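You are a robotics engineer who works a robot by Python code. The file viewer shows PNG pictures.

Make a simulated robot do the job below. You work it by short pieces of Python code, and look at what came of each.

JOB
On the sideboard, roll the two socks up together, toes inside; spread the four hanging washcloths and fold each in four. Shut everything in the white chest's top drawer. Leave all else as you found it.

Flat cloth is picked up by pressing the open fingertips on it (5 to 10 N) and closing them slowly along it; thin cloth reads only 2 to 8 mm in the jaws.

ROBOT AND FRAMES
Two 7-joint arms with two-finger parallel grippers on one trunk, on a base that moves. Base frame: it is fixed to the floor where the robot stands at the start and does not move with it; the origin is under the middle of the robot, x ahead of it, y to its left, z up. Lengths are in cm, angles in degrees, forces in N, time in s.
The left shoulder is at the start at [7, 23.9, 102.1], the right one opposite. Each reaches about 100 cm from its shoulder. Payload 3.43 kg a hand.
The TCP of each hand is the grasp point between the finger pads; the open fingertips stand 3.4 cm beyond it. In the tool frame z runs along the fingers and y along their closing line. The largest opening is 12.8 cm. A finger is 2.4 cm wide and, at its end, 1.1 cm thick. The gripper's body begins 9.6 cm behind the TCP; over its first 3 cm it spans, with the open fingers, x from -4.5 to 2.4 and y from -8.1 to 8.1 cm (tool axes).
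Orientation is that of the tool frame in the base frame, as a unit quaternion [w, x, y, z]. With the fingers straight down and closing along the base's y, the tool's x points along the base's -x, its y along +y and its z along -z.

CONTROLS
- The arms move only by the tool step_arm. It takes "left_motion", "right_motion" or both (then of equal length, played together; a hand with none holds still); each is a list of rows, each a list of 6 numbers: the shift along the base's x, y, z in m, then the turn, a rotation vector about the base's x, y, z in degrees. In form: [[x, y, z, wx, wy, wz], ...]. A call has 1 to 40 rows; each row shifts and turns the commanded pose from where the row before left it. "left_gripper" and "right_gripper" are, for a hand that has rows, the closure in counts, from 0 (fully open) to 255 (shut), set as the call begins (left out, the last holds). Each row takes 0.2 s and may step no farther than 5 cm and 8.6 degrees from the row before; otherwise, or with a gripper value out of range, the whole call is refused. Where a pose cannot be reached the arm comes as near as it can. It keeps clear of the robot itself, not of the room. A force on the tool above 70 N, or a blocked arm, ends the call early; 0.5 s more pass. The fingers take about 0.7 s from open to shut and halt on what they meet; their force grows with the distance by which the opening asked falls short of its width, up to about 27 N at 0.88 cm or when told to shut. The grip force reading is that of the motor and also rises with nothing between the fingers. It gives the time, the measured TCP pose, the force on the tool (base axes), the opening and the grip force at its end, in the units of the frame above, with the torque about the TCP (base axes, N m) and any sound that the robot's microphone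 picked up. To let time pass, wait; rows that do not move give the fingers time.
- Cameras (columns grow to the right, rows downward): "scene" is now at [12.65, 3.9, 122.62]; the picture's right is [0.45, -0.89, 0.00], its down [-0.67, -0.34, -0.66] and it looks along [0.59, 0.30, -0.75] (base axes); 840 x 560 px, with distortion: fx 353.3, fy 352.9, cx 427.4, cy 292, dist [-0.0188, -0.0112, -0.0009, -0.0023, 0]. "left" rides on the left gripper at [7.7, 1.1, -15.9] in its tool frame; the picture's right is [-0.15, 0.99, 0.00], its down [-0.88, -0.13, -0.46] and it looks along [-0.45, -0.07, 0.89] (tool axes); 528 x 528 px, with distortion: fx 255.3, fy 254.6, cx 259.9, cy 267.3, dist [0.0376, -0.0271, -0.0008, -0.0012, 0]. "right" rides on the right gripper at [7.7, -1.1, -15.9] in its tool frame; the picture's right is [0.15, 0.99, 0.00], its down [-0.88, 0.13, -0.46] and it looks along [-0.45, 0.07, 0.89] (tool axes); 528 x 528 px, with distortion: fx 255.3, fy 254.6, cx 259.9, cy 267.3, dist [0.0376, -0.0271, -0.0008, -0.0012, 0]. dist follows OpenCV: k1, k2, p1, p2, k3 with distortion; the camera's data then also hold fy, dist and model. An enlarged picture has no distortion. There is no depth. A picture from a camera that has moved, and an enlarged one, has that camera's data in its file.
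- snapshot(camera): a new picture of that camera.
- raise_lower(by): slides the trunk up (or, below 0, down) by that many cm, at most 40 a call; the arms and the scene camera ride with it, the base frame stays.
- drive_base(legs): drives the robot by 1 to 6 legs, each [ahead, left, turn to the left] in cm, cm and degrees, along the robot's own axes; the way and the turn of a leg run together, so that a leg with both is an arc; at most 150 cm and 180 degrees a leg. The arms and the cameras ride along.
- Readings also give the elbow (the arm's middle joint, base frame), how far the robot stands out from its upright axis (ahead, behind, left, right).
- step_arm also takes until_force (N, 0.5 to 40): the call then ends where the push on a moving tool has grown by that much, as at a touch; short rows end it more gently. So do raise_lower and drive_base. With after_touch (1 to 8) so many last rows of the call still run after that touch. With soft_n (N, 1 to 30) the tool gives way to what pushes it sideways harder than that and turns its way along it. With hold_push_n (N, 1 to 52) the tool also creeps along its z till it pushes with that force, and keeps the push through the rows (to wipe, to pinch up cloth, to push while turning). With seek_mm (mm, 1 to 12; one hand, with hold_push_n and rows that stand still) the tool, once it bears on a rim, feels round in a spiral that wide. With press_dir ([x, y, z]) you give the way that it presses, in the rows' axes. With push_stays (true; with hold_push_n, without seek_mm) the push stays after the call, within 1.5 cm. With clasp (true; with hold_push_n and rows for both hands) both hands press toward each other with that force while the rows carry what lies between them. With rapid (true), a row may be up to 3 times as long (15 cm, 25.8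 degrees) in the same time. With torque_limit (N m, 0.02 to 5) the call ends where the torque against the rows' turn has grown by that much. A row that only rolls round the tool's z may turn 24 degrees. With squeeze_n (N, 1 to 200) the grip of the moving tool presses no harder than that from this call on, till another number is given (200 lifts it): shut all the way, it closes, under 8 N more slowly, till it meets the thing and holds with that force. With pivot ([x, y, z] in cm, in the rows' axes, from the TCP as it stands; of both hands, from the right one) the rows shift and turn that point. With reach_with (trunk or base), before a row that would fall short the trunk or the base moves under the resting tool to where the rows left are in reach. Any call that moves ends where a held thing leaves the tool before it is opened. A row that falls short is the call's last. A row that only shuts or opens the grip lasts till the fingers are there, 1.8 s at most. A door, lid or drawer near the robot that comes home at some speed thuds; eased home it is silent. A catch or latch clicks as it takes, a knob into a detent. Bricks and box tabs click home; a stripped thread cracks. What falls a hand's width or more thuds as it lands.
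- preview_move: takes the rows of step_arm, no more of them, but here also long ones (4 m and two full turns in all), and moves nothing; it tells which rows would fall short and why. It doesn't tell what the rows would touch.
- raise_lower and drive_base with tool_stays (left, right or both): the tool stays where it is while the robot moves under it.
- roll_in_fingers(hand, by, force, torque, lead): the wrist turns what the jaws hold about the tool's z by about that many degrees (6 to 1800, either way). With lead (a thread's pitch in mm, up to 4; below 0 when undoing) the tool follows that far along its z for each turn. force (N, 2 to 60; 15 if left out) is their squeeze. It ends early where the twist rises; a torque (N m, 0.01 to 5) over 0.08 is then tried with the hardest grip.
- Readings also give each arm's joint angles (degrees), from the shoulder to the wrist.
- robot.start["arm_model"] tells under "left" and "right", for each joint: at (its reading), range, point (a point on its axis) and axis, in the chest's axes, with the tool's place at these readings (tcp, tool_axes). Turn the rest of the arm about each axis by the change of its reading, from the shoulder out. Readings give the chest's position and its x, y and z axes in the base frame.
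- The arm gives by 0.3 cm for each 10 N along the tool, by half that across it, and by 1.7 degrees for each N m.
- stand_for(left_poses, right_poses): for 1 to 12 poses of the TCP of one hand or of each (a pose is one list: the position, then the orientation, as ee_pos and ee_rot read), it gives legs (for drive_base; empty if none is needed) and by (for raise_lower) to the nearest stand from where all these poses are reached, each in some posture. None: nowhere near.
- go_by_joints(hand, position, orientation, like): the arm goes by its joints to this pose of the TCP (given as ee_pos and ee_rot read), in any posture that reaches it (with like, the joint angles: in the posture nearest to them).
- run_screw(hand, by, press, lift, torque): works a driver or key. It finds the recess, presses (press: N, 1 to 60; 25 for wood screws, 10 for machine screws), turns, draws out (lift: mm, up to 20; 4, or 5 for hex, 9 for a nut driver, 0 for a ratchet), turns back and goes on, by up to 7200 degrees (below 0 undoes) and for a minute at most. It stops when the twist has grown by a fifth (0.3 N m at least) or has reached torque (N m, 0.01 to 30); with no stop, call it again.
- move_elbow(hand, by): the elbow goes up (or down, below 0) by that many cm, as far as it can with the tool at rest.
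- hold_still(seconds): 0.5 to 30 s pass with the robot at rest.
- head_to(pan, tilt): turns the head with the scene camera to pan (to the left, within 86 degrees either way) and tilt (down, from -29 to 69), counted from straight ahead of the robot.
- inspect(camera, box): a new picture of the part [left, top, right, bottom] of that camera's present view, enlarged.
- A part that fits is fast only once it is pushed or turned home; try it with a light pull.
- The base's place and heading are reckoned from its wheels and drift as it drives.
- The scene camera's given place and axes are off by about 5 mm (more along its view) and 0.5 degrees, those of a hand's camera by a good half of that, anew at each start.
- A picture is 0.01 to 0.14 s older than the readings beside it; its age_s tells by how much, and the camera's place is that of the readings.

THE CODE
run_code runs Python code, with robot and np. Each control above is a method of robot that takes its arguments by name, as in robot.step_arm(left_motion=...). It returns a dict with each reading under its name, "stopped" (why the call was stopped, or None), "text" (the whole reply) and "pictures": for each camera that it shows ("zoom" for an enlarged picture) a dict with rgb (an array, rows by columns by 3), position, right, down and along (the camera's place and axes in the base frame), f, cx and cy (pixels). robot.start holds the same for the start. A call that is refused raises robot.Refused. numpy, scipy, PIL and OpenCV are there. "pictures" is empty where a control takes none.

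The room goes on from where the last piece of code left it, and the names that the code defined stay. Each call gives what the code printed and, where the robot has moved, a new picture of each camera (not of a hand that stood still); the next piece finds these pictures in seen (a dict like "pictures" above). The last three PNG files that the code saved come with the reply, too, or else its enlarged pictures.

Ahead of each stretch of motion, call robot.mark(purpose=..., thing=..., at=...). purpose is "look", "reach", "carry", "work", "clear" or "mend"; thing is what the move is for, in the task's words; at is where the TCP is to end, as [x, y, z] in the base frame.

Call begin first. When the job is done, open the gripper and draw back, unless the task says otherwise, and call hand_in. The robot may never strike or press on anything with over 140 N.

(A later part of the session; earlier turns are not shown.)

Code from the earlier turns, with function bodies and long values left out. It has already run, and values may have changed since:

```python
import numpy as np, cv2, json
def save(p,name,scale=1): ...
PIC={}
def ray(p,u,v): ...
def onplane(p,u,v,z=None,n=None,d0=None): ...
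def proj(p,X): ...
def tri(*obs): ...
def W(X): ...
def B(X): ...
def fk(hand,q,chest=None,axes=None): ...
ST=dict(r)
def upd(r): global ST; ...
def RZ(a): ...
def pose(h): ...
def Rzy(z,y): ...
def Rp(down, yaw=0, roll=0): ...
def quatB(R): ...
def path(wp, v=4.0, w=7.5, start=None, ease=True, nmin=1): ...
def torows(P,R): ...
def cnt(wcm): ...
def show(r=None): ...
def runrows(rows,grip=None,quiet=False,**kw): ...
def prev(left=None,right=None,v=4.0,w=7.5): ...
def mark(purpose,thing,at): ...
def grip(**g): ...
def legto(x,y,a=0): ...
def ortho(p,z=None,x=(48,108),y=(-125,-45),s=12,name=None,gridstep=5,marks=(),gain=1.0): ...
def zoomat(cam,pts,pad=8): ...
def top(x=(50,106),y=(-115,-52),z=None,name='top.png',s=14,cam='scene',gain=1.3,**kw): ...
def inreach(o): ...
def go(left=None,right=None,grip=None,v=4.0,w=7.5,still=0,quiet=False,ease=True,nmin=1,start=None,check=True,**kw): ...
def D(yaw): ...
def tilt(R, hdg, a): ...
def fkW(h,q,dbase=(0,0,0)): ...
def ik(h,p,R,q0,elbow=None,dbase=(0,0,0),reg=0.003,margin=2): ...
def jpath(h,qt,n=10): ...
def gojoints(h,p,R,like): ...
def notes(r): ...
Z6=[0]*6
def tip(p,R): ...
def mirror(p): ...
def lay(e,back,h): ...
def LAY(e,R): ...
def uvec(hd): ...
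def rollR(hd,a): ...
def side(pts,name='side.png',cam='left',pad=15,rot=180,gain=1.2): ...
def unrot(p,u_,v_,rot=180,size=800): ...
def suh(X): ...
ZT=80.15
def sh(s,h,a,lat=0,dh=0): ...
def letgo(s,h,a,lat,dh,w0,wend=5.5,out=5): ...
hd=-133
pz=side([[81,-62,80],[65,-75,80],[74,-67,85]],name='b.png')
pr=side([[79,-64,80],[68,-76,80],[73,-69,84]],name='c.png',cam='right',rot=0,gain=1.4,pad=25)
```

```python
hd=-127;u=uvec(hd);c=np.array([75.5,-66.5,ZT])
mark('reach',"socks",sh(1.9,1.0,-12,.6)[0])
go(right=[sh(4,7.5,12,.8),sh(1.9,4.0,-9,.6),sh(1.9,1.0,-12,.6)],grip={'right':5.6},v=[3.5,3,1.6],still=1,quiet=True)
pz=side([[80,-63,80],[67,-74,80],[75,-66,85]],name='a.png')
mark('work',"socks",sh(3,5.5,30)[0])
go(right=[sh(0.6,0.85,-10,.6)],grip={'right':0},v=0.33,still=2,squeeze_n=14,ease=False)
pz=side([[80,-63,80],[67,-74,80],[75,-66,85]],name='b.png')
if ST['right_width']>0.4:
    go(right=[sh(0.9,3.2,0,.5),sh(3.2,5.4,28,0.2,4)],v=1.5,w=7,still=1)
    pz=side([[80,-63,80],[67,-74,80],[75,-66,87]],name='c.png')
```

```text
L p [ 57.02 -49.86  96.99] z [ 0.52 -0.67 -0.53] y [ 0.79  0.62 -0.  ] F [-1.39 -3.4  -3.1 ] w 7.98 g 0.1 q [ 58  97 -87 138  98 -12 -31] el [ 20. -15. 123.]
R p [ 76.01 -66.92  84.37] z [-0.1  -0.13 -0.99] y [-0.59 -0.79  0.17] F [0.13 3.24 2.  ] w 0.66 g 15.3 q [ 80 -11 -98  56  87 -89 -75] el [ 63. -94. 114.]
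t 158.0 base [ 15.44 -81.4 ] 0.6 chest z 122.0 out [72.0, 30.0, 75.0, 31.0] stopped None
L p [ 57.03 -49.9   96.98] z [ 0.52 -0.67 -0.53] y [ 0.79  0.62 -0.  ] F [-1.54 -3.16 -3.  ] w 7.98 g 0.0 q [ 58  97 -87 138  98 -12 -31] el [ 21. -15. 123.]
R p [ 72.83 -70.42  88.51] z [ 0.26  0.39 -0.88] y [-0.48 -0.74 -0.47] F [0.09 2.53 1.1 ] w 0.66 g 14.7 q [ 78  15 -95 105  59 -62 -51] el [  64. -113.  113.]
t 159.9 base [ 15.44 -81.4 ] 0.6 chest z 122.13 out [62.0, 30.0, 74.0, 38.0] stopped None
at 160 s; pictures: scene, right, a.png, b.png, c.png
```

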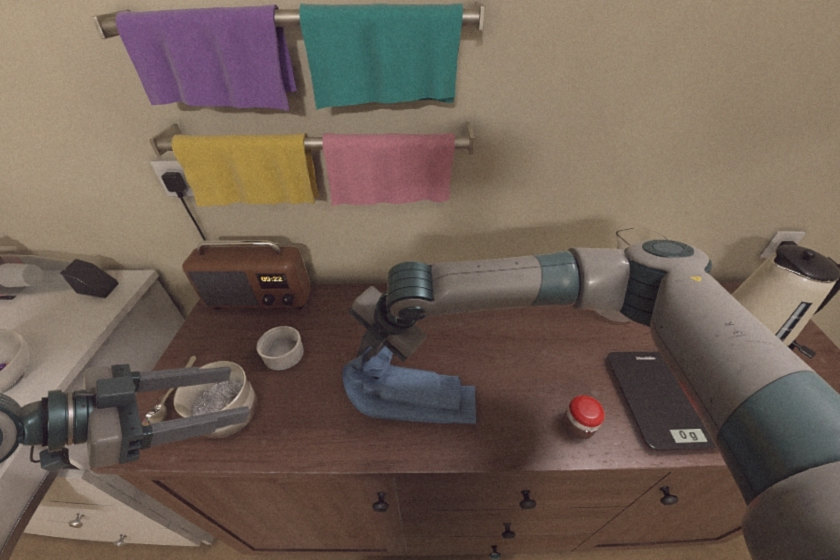

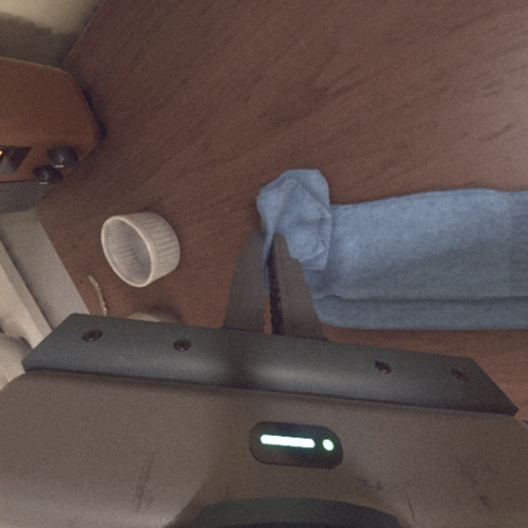

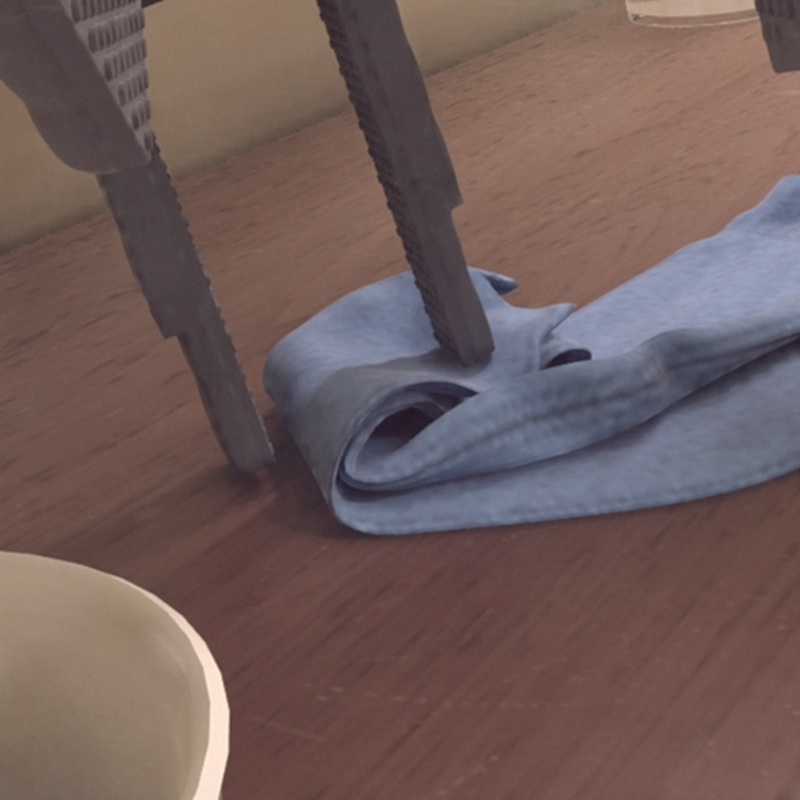

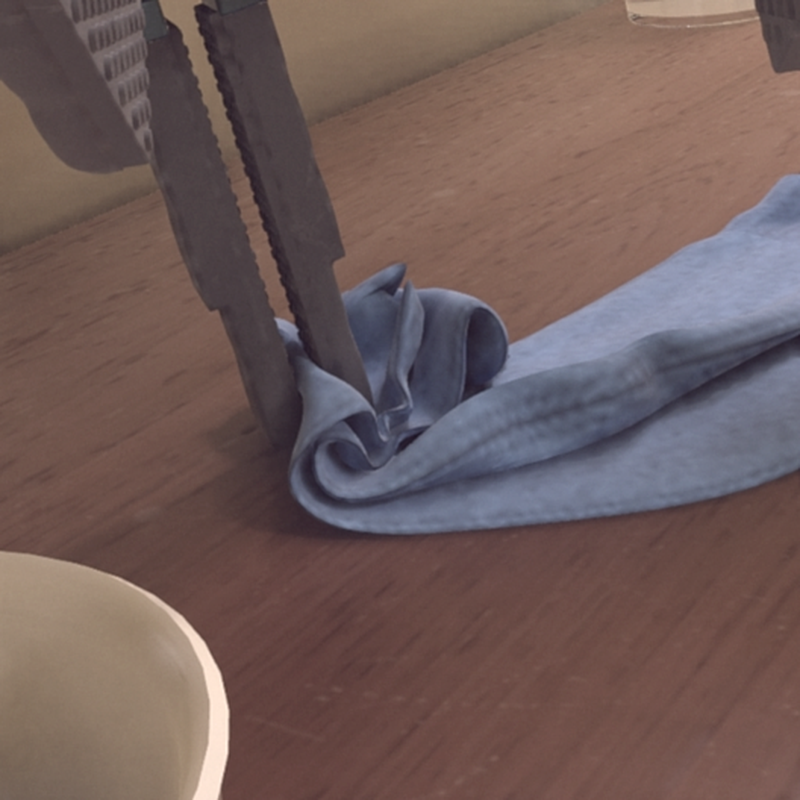

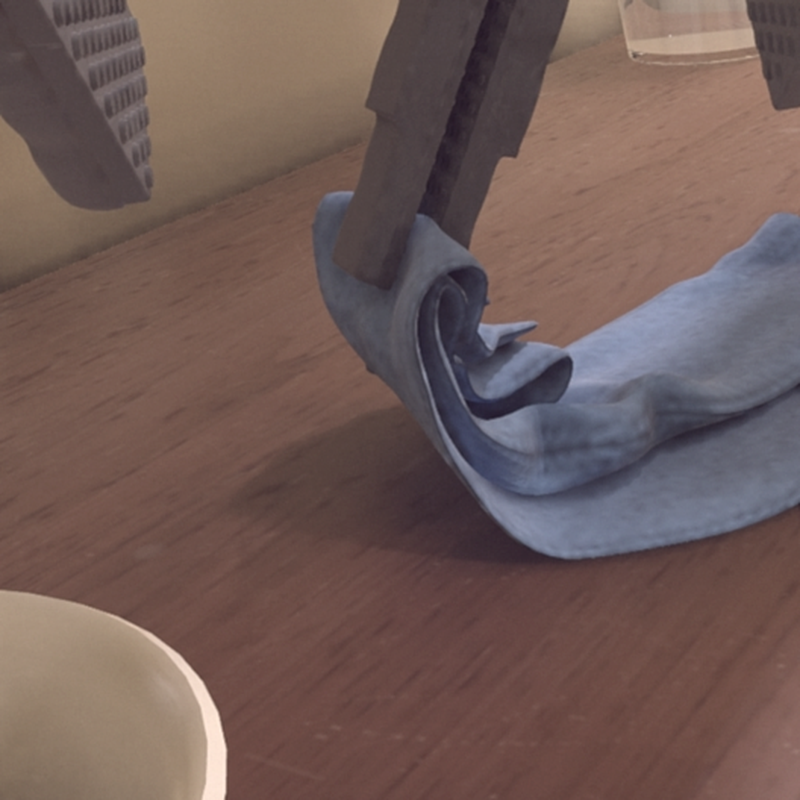

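```python
mark('work',"socks",sh(9.5,3.0,60,-.8,12)[0])
go(right=[sh(6.2,5.2,50,-.3,8),sh(9.5,3.2,60,-.8,12)],v=1.4,w=7,still=1)
pz=side([[79,-64,80],[63,-77,80],[72,-69,86]],name='a.png')
pr=side([[78,-65,80],[66,-77,80],[71,-71,84]],name='b.png',cam='right',rot=0,gain=1.4,pad=25)
```

```text
L p [ 57.04 -49.94  96.99] z [ 0.52 -0.67 -0.53] y [ 0.79  0.62 -0.  ] F [-1.76 -2.71 -3.  ] w 7.98 g 0.1 q [ 58  96 -88 138  98 -12 -32] el [ 21. -14. 123.]
R p [ 67.91 -76.36  85.07] z [ 0.36  0.79 -0.5 ] y [-0.21 -0.45 -0.87] F [0.15 2.31 2.  ] w 0.66 g 15.5 q [ 57  36 -91 118  23 -30 -50] el [  53. -128.  102.]
t 161.9 base [ 15.44 -81.4 ] 0.6 chest z 122.17 out [55.0, 30.0, 74.0, 53.0] stopped None
at 162 s; pictures: scene, right, a.png, b.png
```

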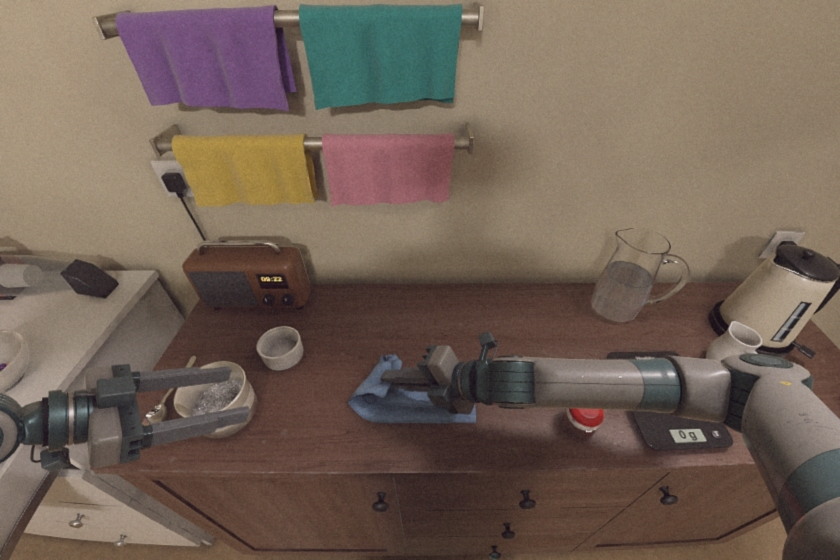

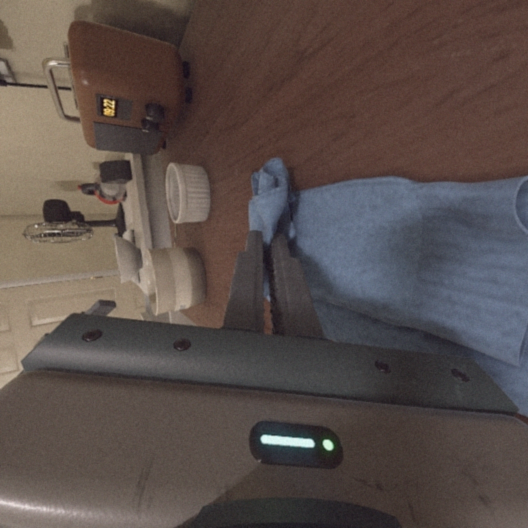

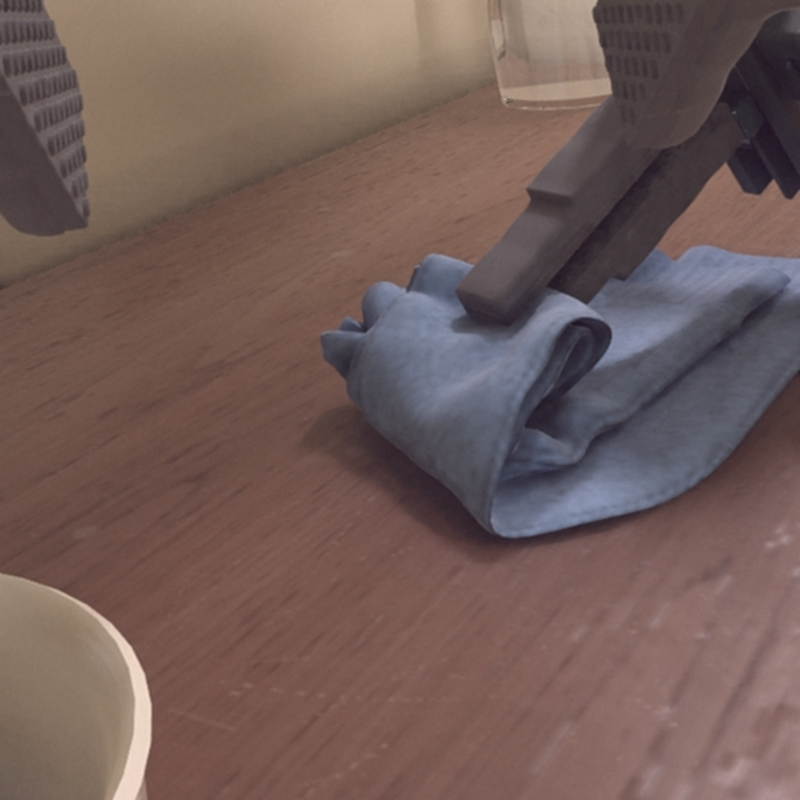

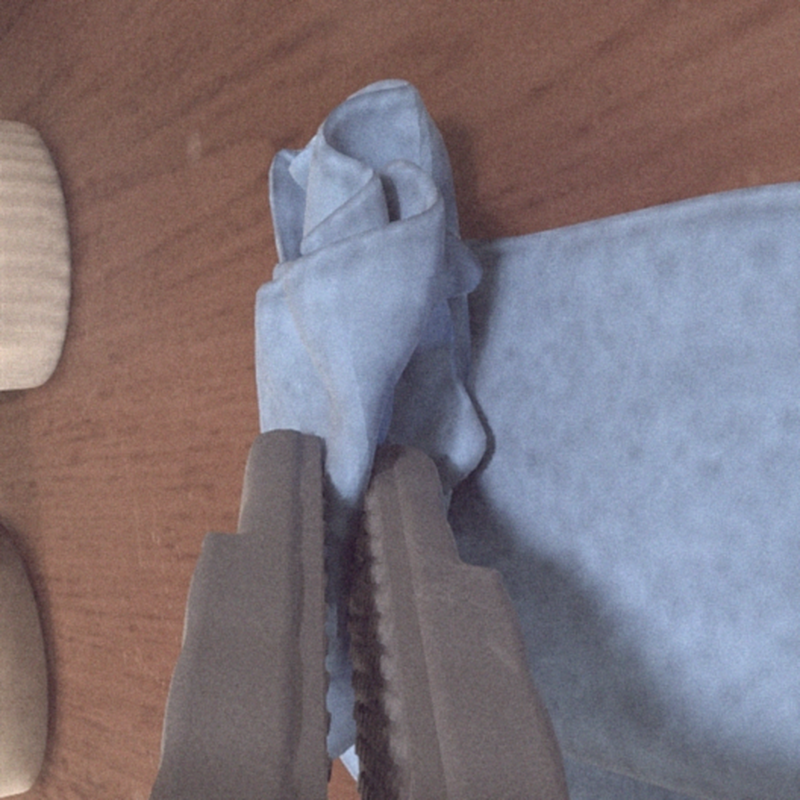

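```python
go(right=[sh(11.0,2.4,60,-.8,15)],v=1.0,quiet=True)
pr=side([[78,-65,80],[66,-77,80],[71,-71,84]],name='a.png',cam='right',rot=0,gain=1.4,pad=25)
mark('clear',"socks",sh(15.5,7.4,50)[0])
letgo(11.0,2.4,60,-.8,15,0.66,wend=4.5,out=4.5)
pz=side([[79,-64,80],[62,-79,80],[72,-69,86]],name='b.png')
PIC['t6']=top(x=(55,88),y=(-100,-55),s=20,z=81)
```

```text
L p [ 57.04 -49.97  96.99] z [ 0.52 -0.67 -0.53] y [ 0.79  0.62 -0.  ] F [-1.58 -2.85 -3.1 ] w 7.98 g 0.0 q [ 58  96 -88 138  98 -12 -32] el [ 21. -14. 123.]
R p [ 65.54 -81.55  89.88] z [ 0.28  0.71 -0.64] y [-0.24 -0.59 -0.77] F [0.03 2.75 1.4 ] w 4.55 g 0.0 q [  73   42 -100  128   39  -36  -53] el [  55. -131.  112.]
t 165.7 base [ 15.44 -81.4 ] 0.6 chest z 122.17 out [55.0, 30.0, 74.0, 58.0] stopped None
at 166 s; pictures: scene, right, a.png, b.png, top.png
```

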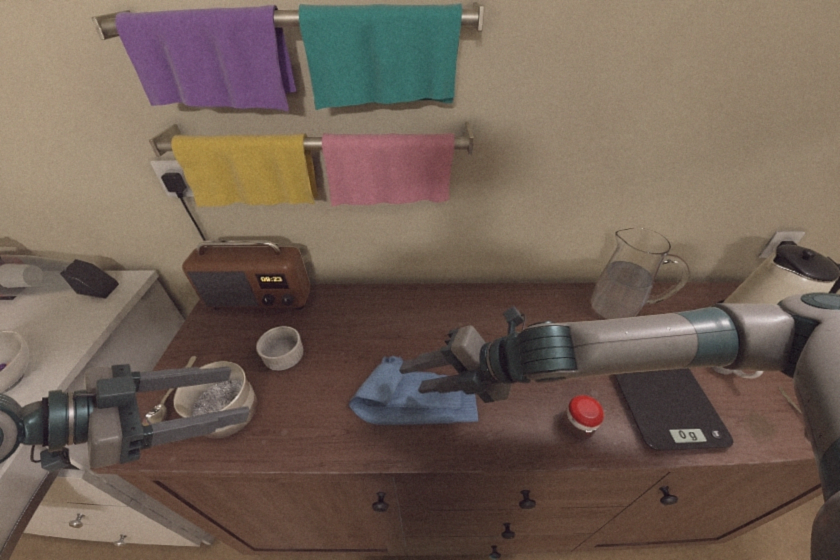

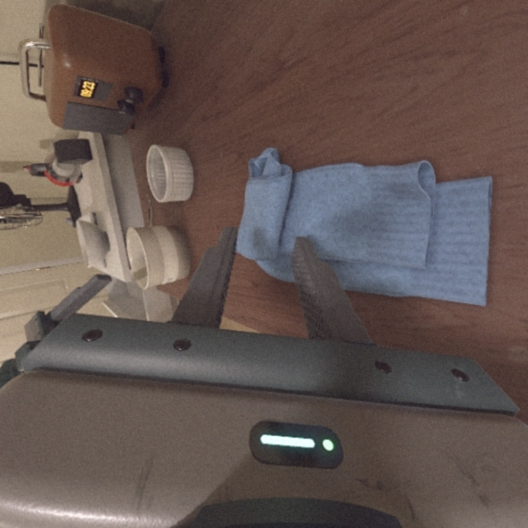

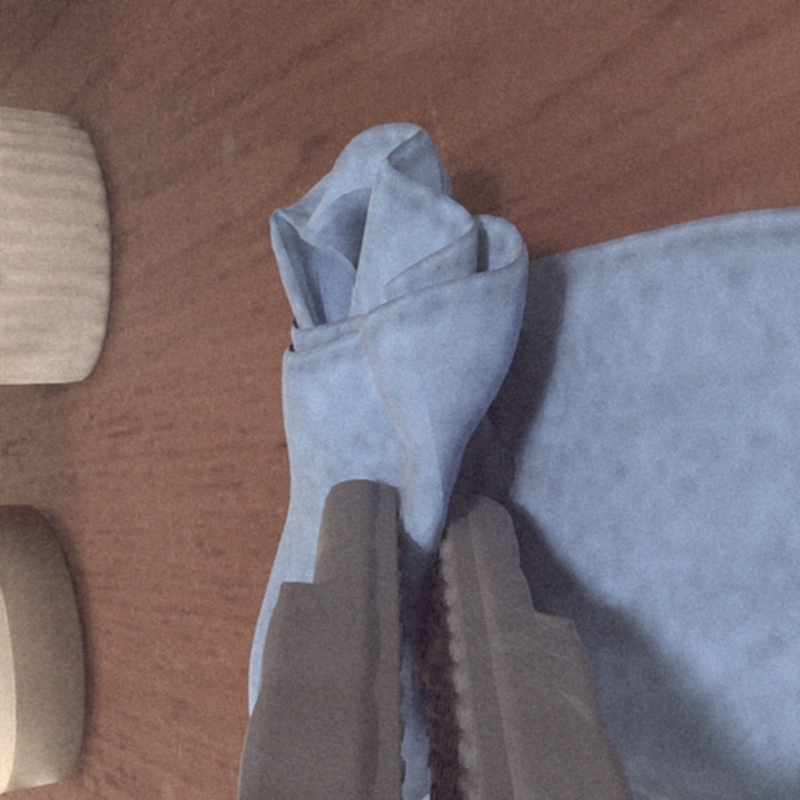

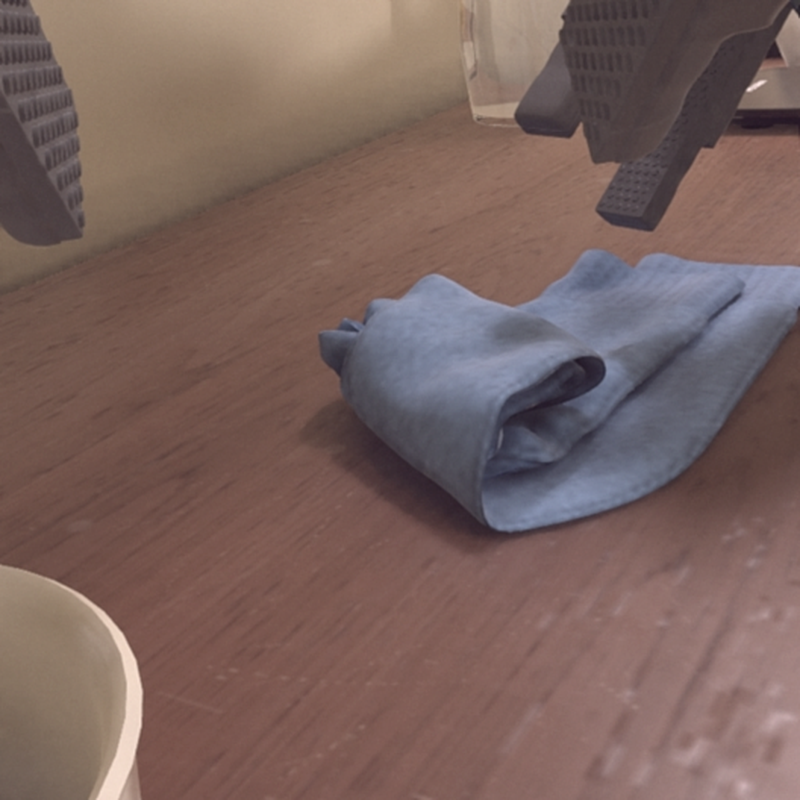

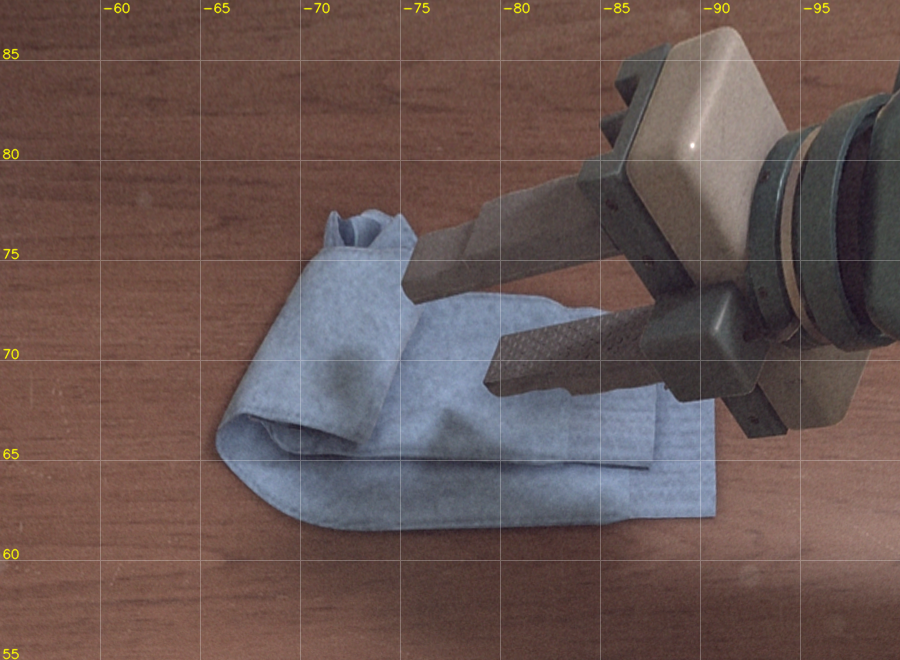

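```python
_=ortho(seen['right'],z=82,x=(58,82),y=(-94,-62),s=26,name='o.png',gridstep=2,gain=1.2)
hd=-116;u=uvec(hd);c=np.array([69.7,-69.3,ZT])
print(suh(onplane(*unrot(pz,484,505),z=ZT+.9)),suh(onplane(*unrot(pz,342,385),z=ZT+1.3)))
mark('reach',"socks",sh(1.4,1.2,-14)[0])
go(right=[sh(4,8,12),sh(1.2,4.8,-11),sh(1.4,1.25,-14)],grip={'right':4.8},v=[3.5,3,1.6],still=1)
pz=side([[77,-65,80],[62,-77,80],[70,-70,85]],name='a.png')
```

```text
[-0.35 -5.46  0.9 ] [1.03 4.7  1.3 ]
L p [ 57.02 -49.87  97.  ] z [ 0.52 -0.67 -0.53] y [ 0.79  0.61 -0.  ] F [-1.58 -2.85 -2.7 ] w 7.98 g 0.1 q [ 58  96 -88 138  97 -12 -31] el [ 21. -14. 123.]
R p [ 69.43 -69.79  84.73] z [-0.11 -0.22 -0.97] y [-0.43 -0.87  0.24] F [0.78 2.9  2.1 ] w 4.87 g 0.1 q [  87   -8 -111   74   98  -83  -72] el [ 64. -96. 119.]
t 168.6 base [ 15.44 -81.4 ] 0.6 chest z 122.42 out [66.0, 30.0, 75.0, 30.0] stopped None
at 169 s; pictures: scene, right, o.png, a.png
```

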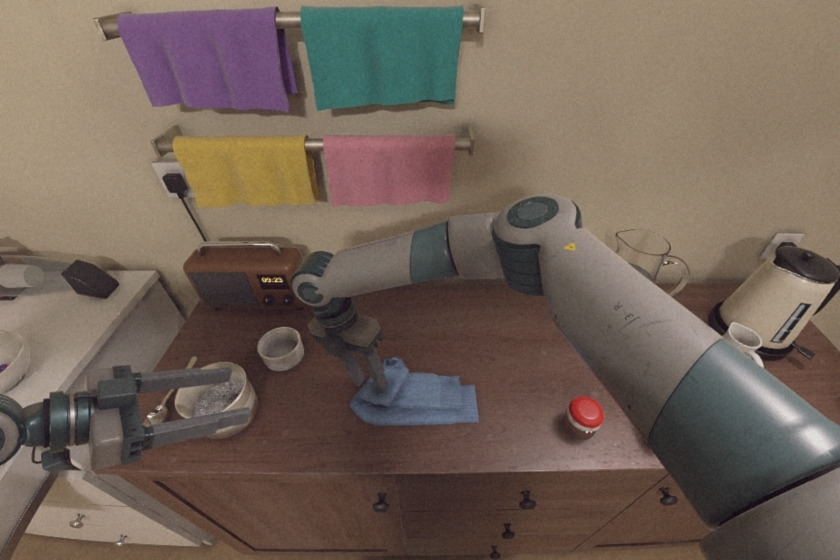

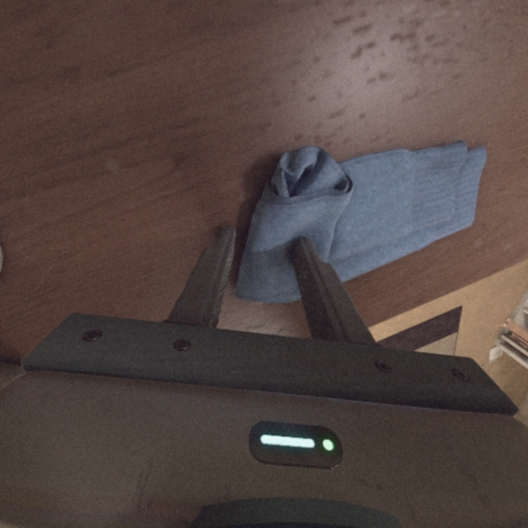

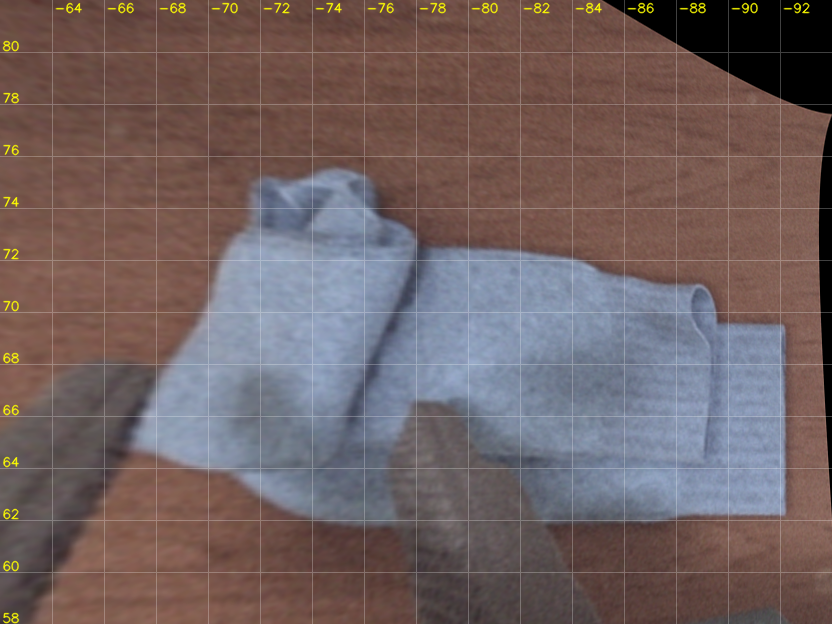

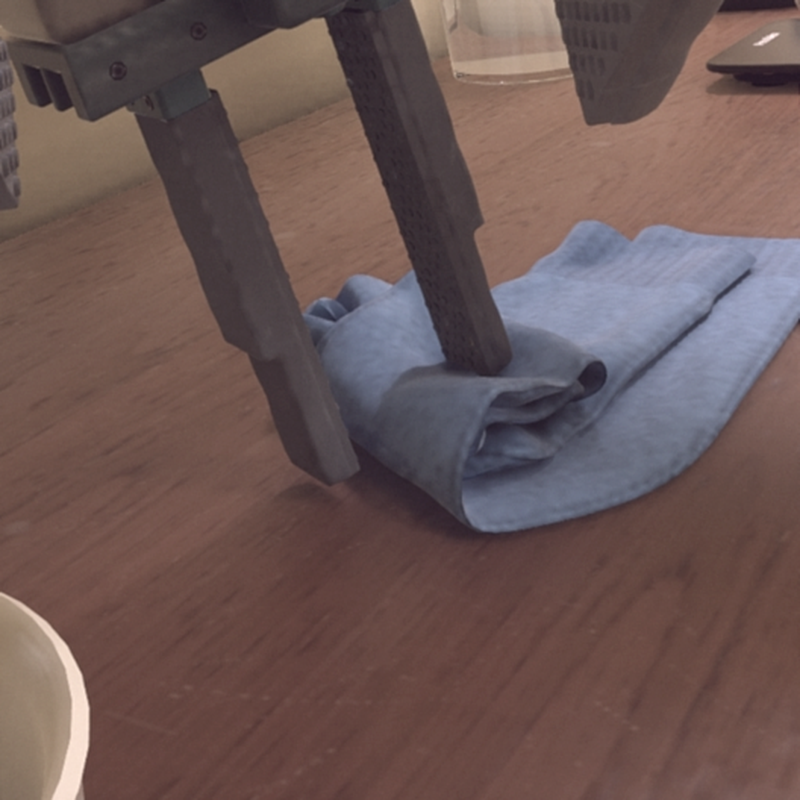

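```python
mark('work',"socks",sh(10.5,3.8,60,0,18)[0])
go(right=[sh(2.3,1.0,-13)],grip={'right':0},v=0.25,still=2,squeeze_n=14,ease=False)
pz=side([[77,-65,80],[62,-77,80],[70,-70,85]],name='a.png')
if ST['right_width']>0.6:
    go(right=[sh(2.7,3.6,2),sh(4.6,5.6,28,0,6),sh(7.4,5.4,50,0.2,13),sh(10.3,3.9,60,0.6,19)],v=1.5,w=7,still=1)
    pz=side([[76,-68,80],[60,-82,80],[68,-74,86]],name='b.png')
    pr=side([[76,-68,80],[61,-80,80],[68,-76,84]],name='c.png',cam='right',rot=0,gain=1.4,pad=25)
```

```text
L p [ 57.   -49.87  97.  ] z [ 0.52 -0.67 -0.53] y [ 0.79  0.62 -0.  ] F [-1.58 -2.85 -2.7 ] w 7.98 g 0.1 q [ 58  96 -88 138  97 -12 -31] el [ 21. -14. 123.]
R p [ 69.05 -70.64  84.63] z [-0.1  -0.2  -0.97] y [-0.43 -0.88  0.23] F [-0.34  2.92  5.6 ] w 1.05 g 6.6 q [  88   -6 -111   77   97  -82  -71] el [ 65. -97. 119.]
t 170.5 base [ 15.44 -81.4 ] 0.6 chest z 122.42 out [65.0, 30.0, 75.0, 30.0] stopped None
L p [ 57.04 -49.97  96.99] z [ 0.52 -0.67 -0.53] y [ 0.79  0.62 -0.  ] F [-1.68 -2.83 -2.9 ] w 7.98 g 0.1 q [ 57  96 -86 138  98 -12 -32] el [ 21. -14. 123.]
R p [ 65.35 -81.82  85.62] z [ 0.11  0.86 -0.49] y [-0.06 -0.49 -0.87] F [0.49 2.45 1.2 ] w 0.7 g 12.7 q [  80   40 -119  115   54   -1  -79] el [  56. -131.  114.]
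t 173.8 base [ 15.44 -81.4 ] 0.6 chest z 122.29 out [58.0, 30.0, 74.0, 58.0] stopped None
at 174 s; pictures: scene, right, a.png, b.png, c.png
```

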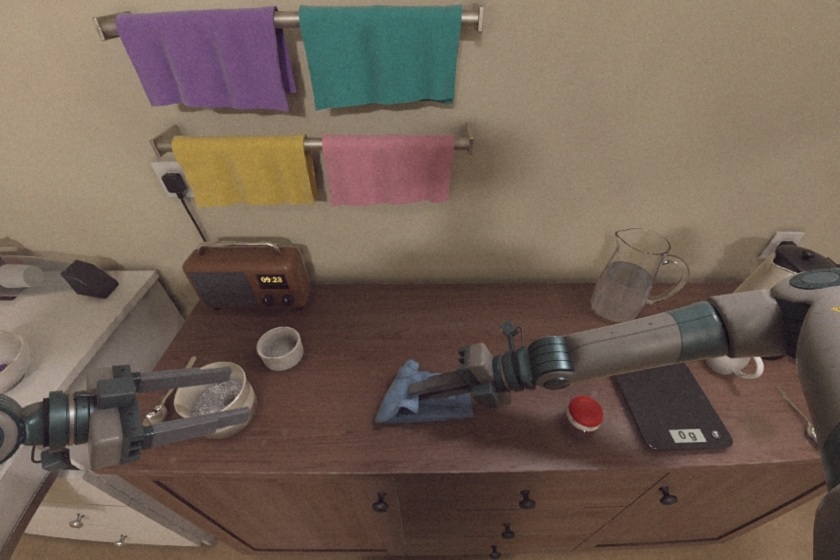

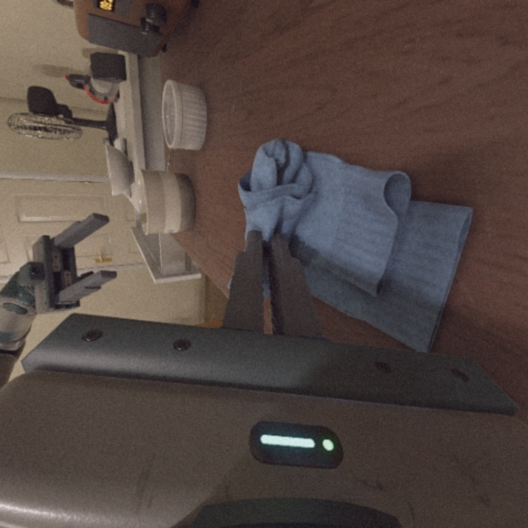

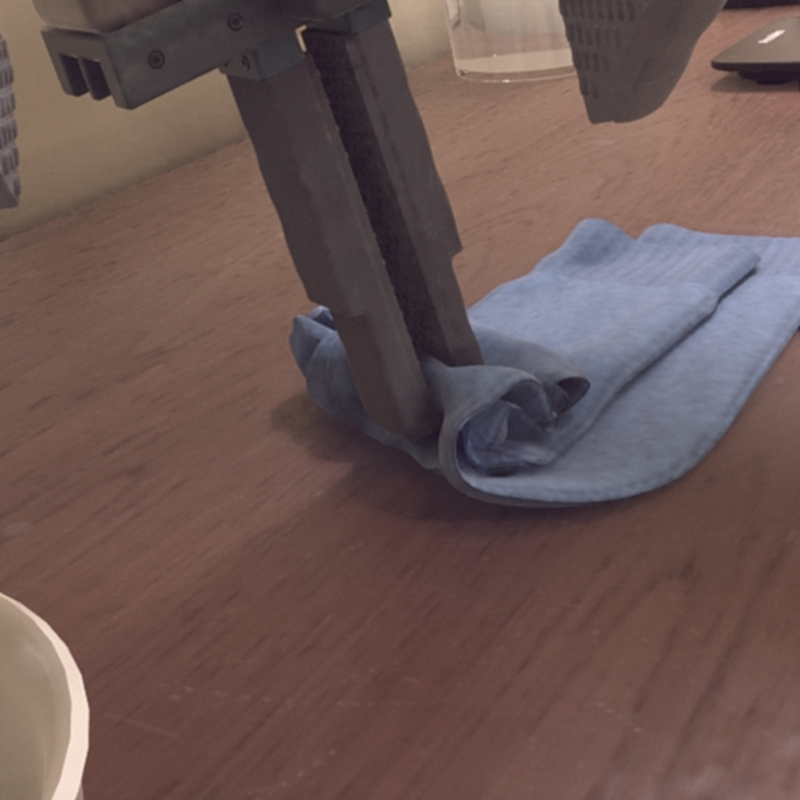

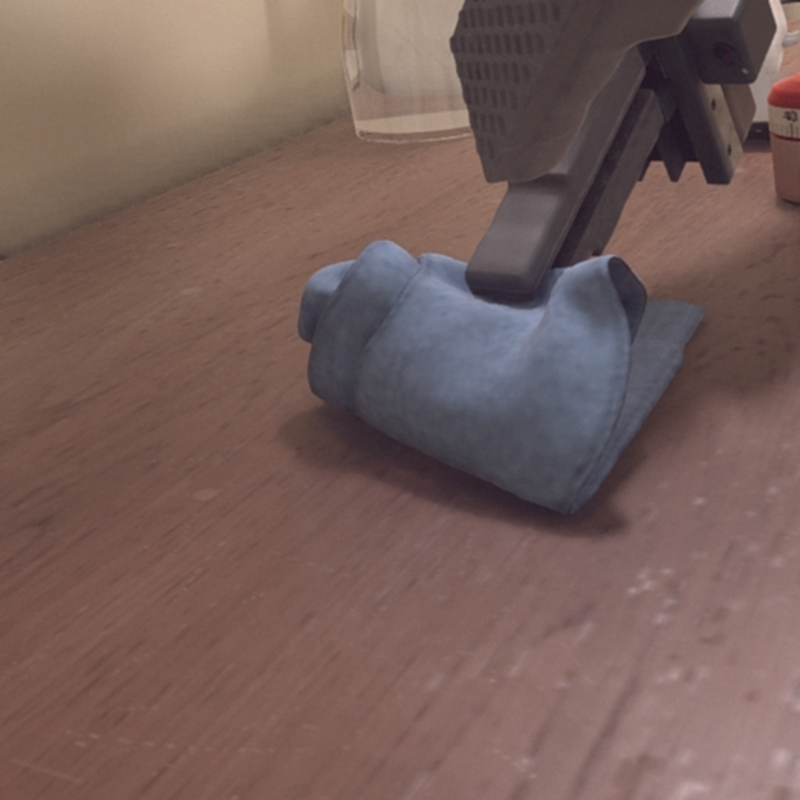

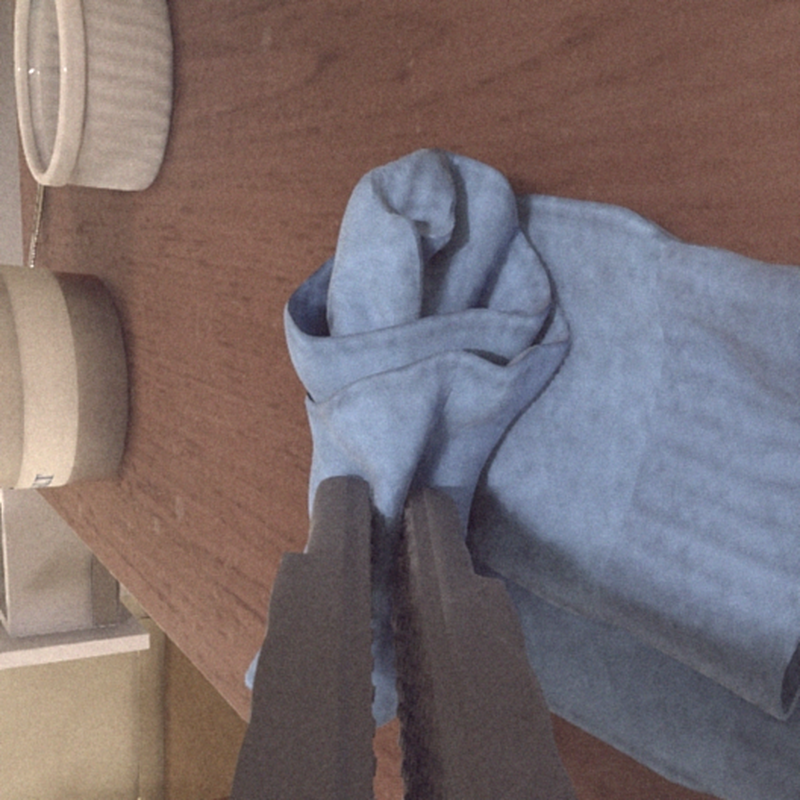

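```python
go(right=[sh(12.2,3.0,58,1.1,20)],v=1.0,quiet=True)
mark('clear',"socks",sh(16,8.4,48)[0])
letgo(12.2,3.0,58,1.1,20,0.7,wend=4.5,out=3.8)
pz=side([[76,-68,80],[58,-86,80],[68,-76,86]],name='a.png')
pr=side([[76,-70,80],[60,-84,80],[68,-78,84]],name='b.png',cam='right',rot=0,gain=1.4,pad=25)
PIC['t6']=top(x=(55,83),y=(-98,-64),s=24,z=82)
```

```text
L p [ 57.02 -49.93  96.98] z [ 0.52 -0.67 -0.53] y [ 0.79  0.62 -0.  ] F [-1.68 -2.83 -2.9 ] w 7.98 g 0.2 q [ 57  96 -86 138  98 -12 -32] el [ 21. -14. 123.]
R p [ 64.68 -87.34  90.56] z [ 0.07  0.74 -0.67] y [-0.07 -0.67 -0.74] F [0.13 2.73 1.1 ] w 4.51 g 0.1 q [ 105   38 -140  123   58   -2  -70] el [  57. -130.  129.]
t 177.0 base [ 15.44 -81.4 ] 0.6 chest z 122.28 out [58.0, 30.0, 74.0, 57.0] stopped None
at 177 s; pictures: scene, right, a.png, b.png, top.png
```

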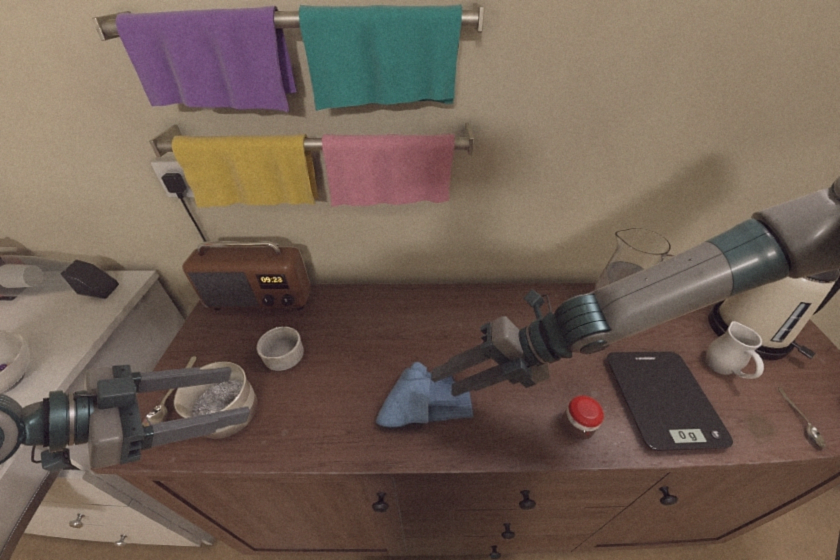

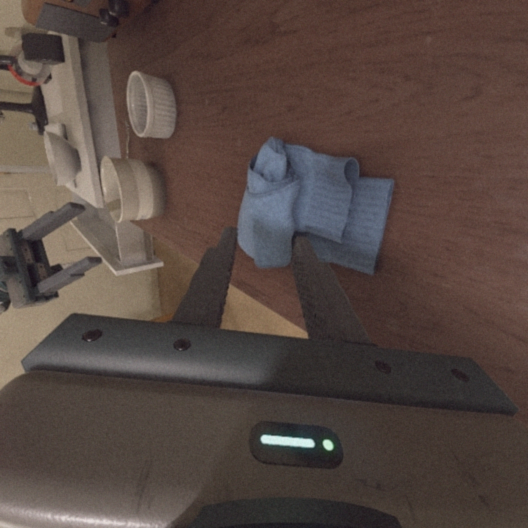

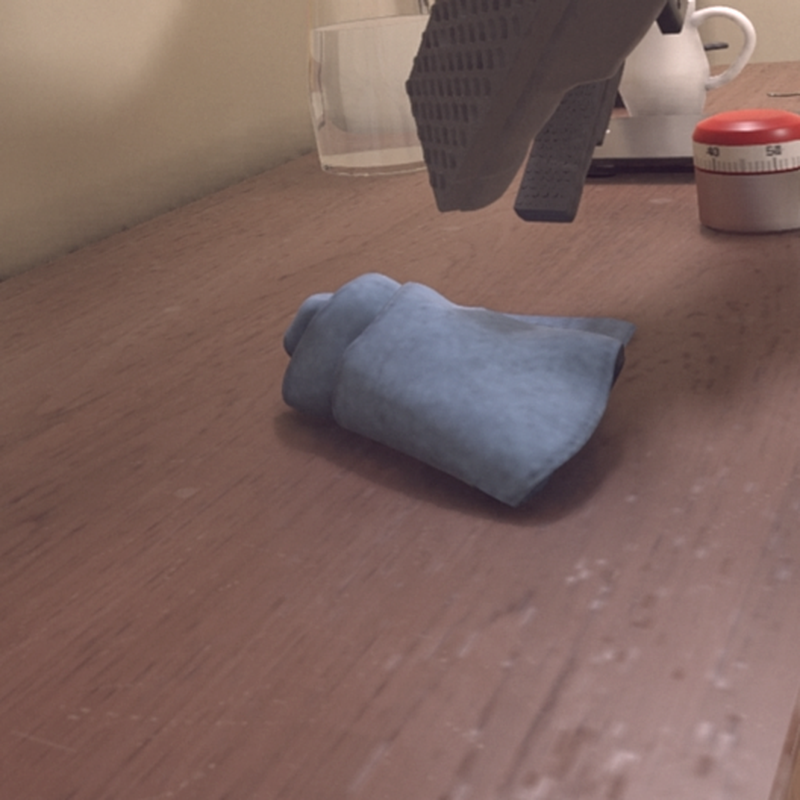

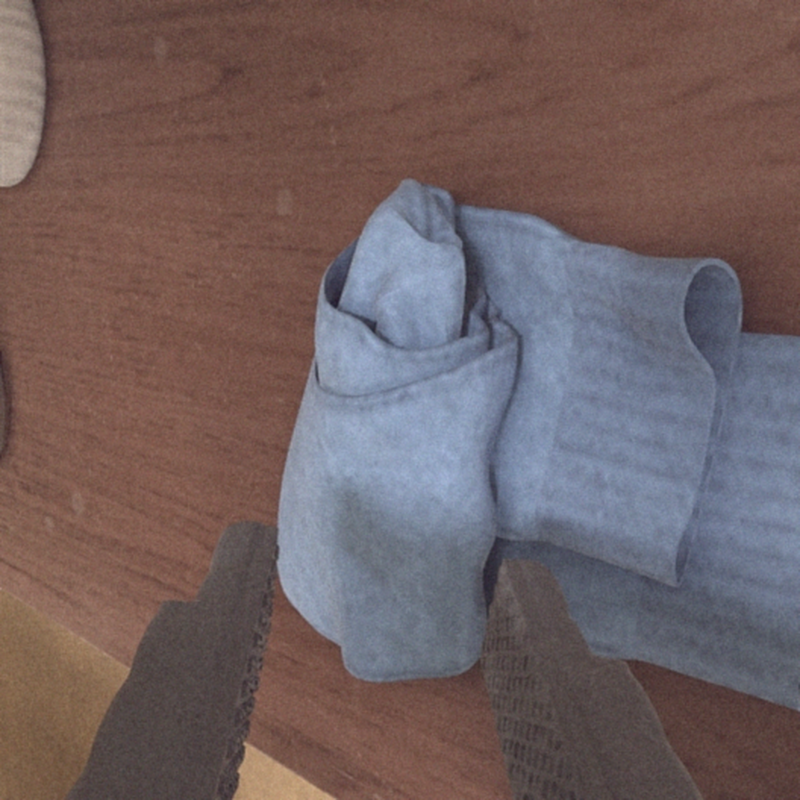

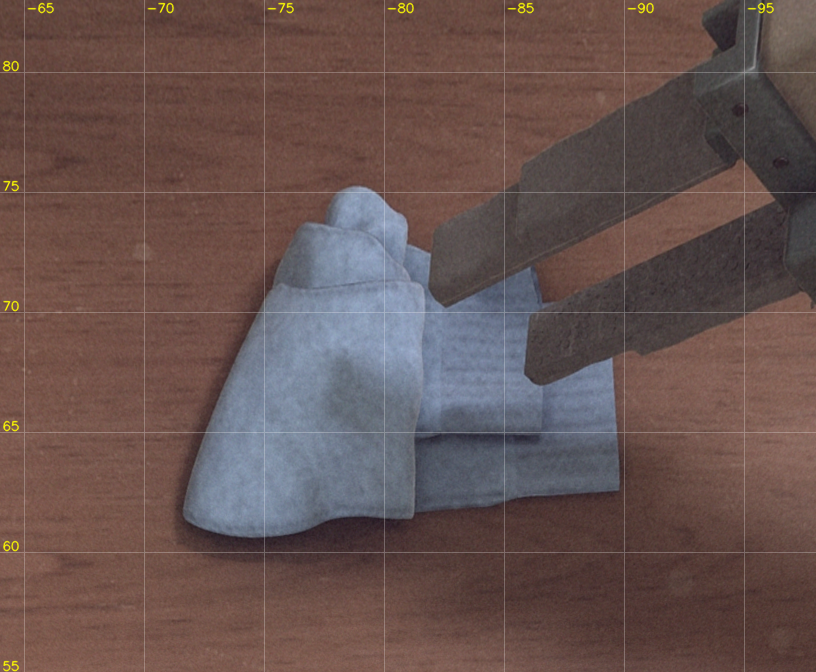

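```python
hd=-101;u=uvec(hd);c=np.array([66.8,-74.3,ZT])
mark('reach',"socks",sh(1.6,1.3,-14)[0])
go(right=[sh(4.5,8.5,12),sh(1.4,5.2,-11),sh(1.6,1.35,-14)],grip={'right':5.3},v=[3.5,3,1.6],still=1)
pz=side([[74,-68,80],[59,-82,80],[66,-74,85]],name='a.png')
mark('work',"socks",sh(5,3.8,58)[0])
go(right=[sh(2.5,1.1,-13)],grip={'right':0},v=0.25,still=4,squeeze_n=14,ease=False)
pz=side([[74,-68,80],[59,-82,80],[66,-74,85]],name='b.png')
```

```text
L p [ 57.01 -49.85  96.99] z [ 0.52 -0.67 -0.53] y [ 0.79  0.62 -0.  ] F [-1.45 -3.18 -2.3 ] w 7.98 g 0.0 q [ 57  97 -86 138  98 -12 -31] el [ 21. -14. 123.]
R p [ 66.62 -74.99  84.95] z [-0.05 -0.24 -0.97] y [-0.18 -0.95  0.24] F [0.58 2.94 3.1 ] w 5.32 g 0.2 q [  99   -7 -125   90  105  -68  -80] el [ 64. -97. 127.]
t 179.8 base [ 15.44 -81.4 ] 0.6 chest z 122.19 out [62.0, 30.0, 75.0, 30.0] stopped None
L p [ 56.99 -49.89  97.  ] z [ 0.52 -0.67 -0.53] y [ 0.79  0.61 -0.  ] F [-1.5  -2.96 -2.7 ] w 7.98 g 0.0 q [ 57  96 -86 138  98 -12 -31] el [ 21. -14. 123.]
R p [ 66.42 -76.01  84.82] z [-0.04 -0.23 -0.97] y [-0.19 -0.95  0.23] F [-0.95  1.92 11.7 ] w 1.15 g 7.1 q [ 100   -5 -126   92  103  -67  -79] el [ 65. -99. 127.]
t 182.4 base [ 15.44 -81.4 ] 0.6 chest z 122.19 out [62.0, 30.0, 74.0, 30.0] stopped None
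at 183 s; pictures: scene, right, a.png, b.png
```

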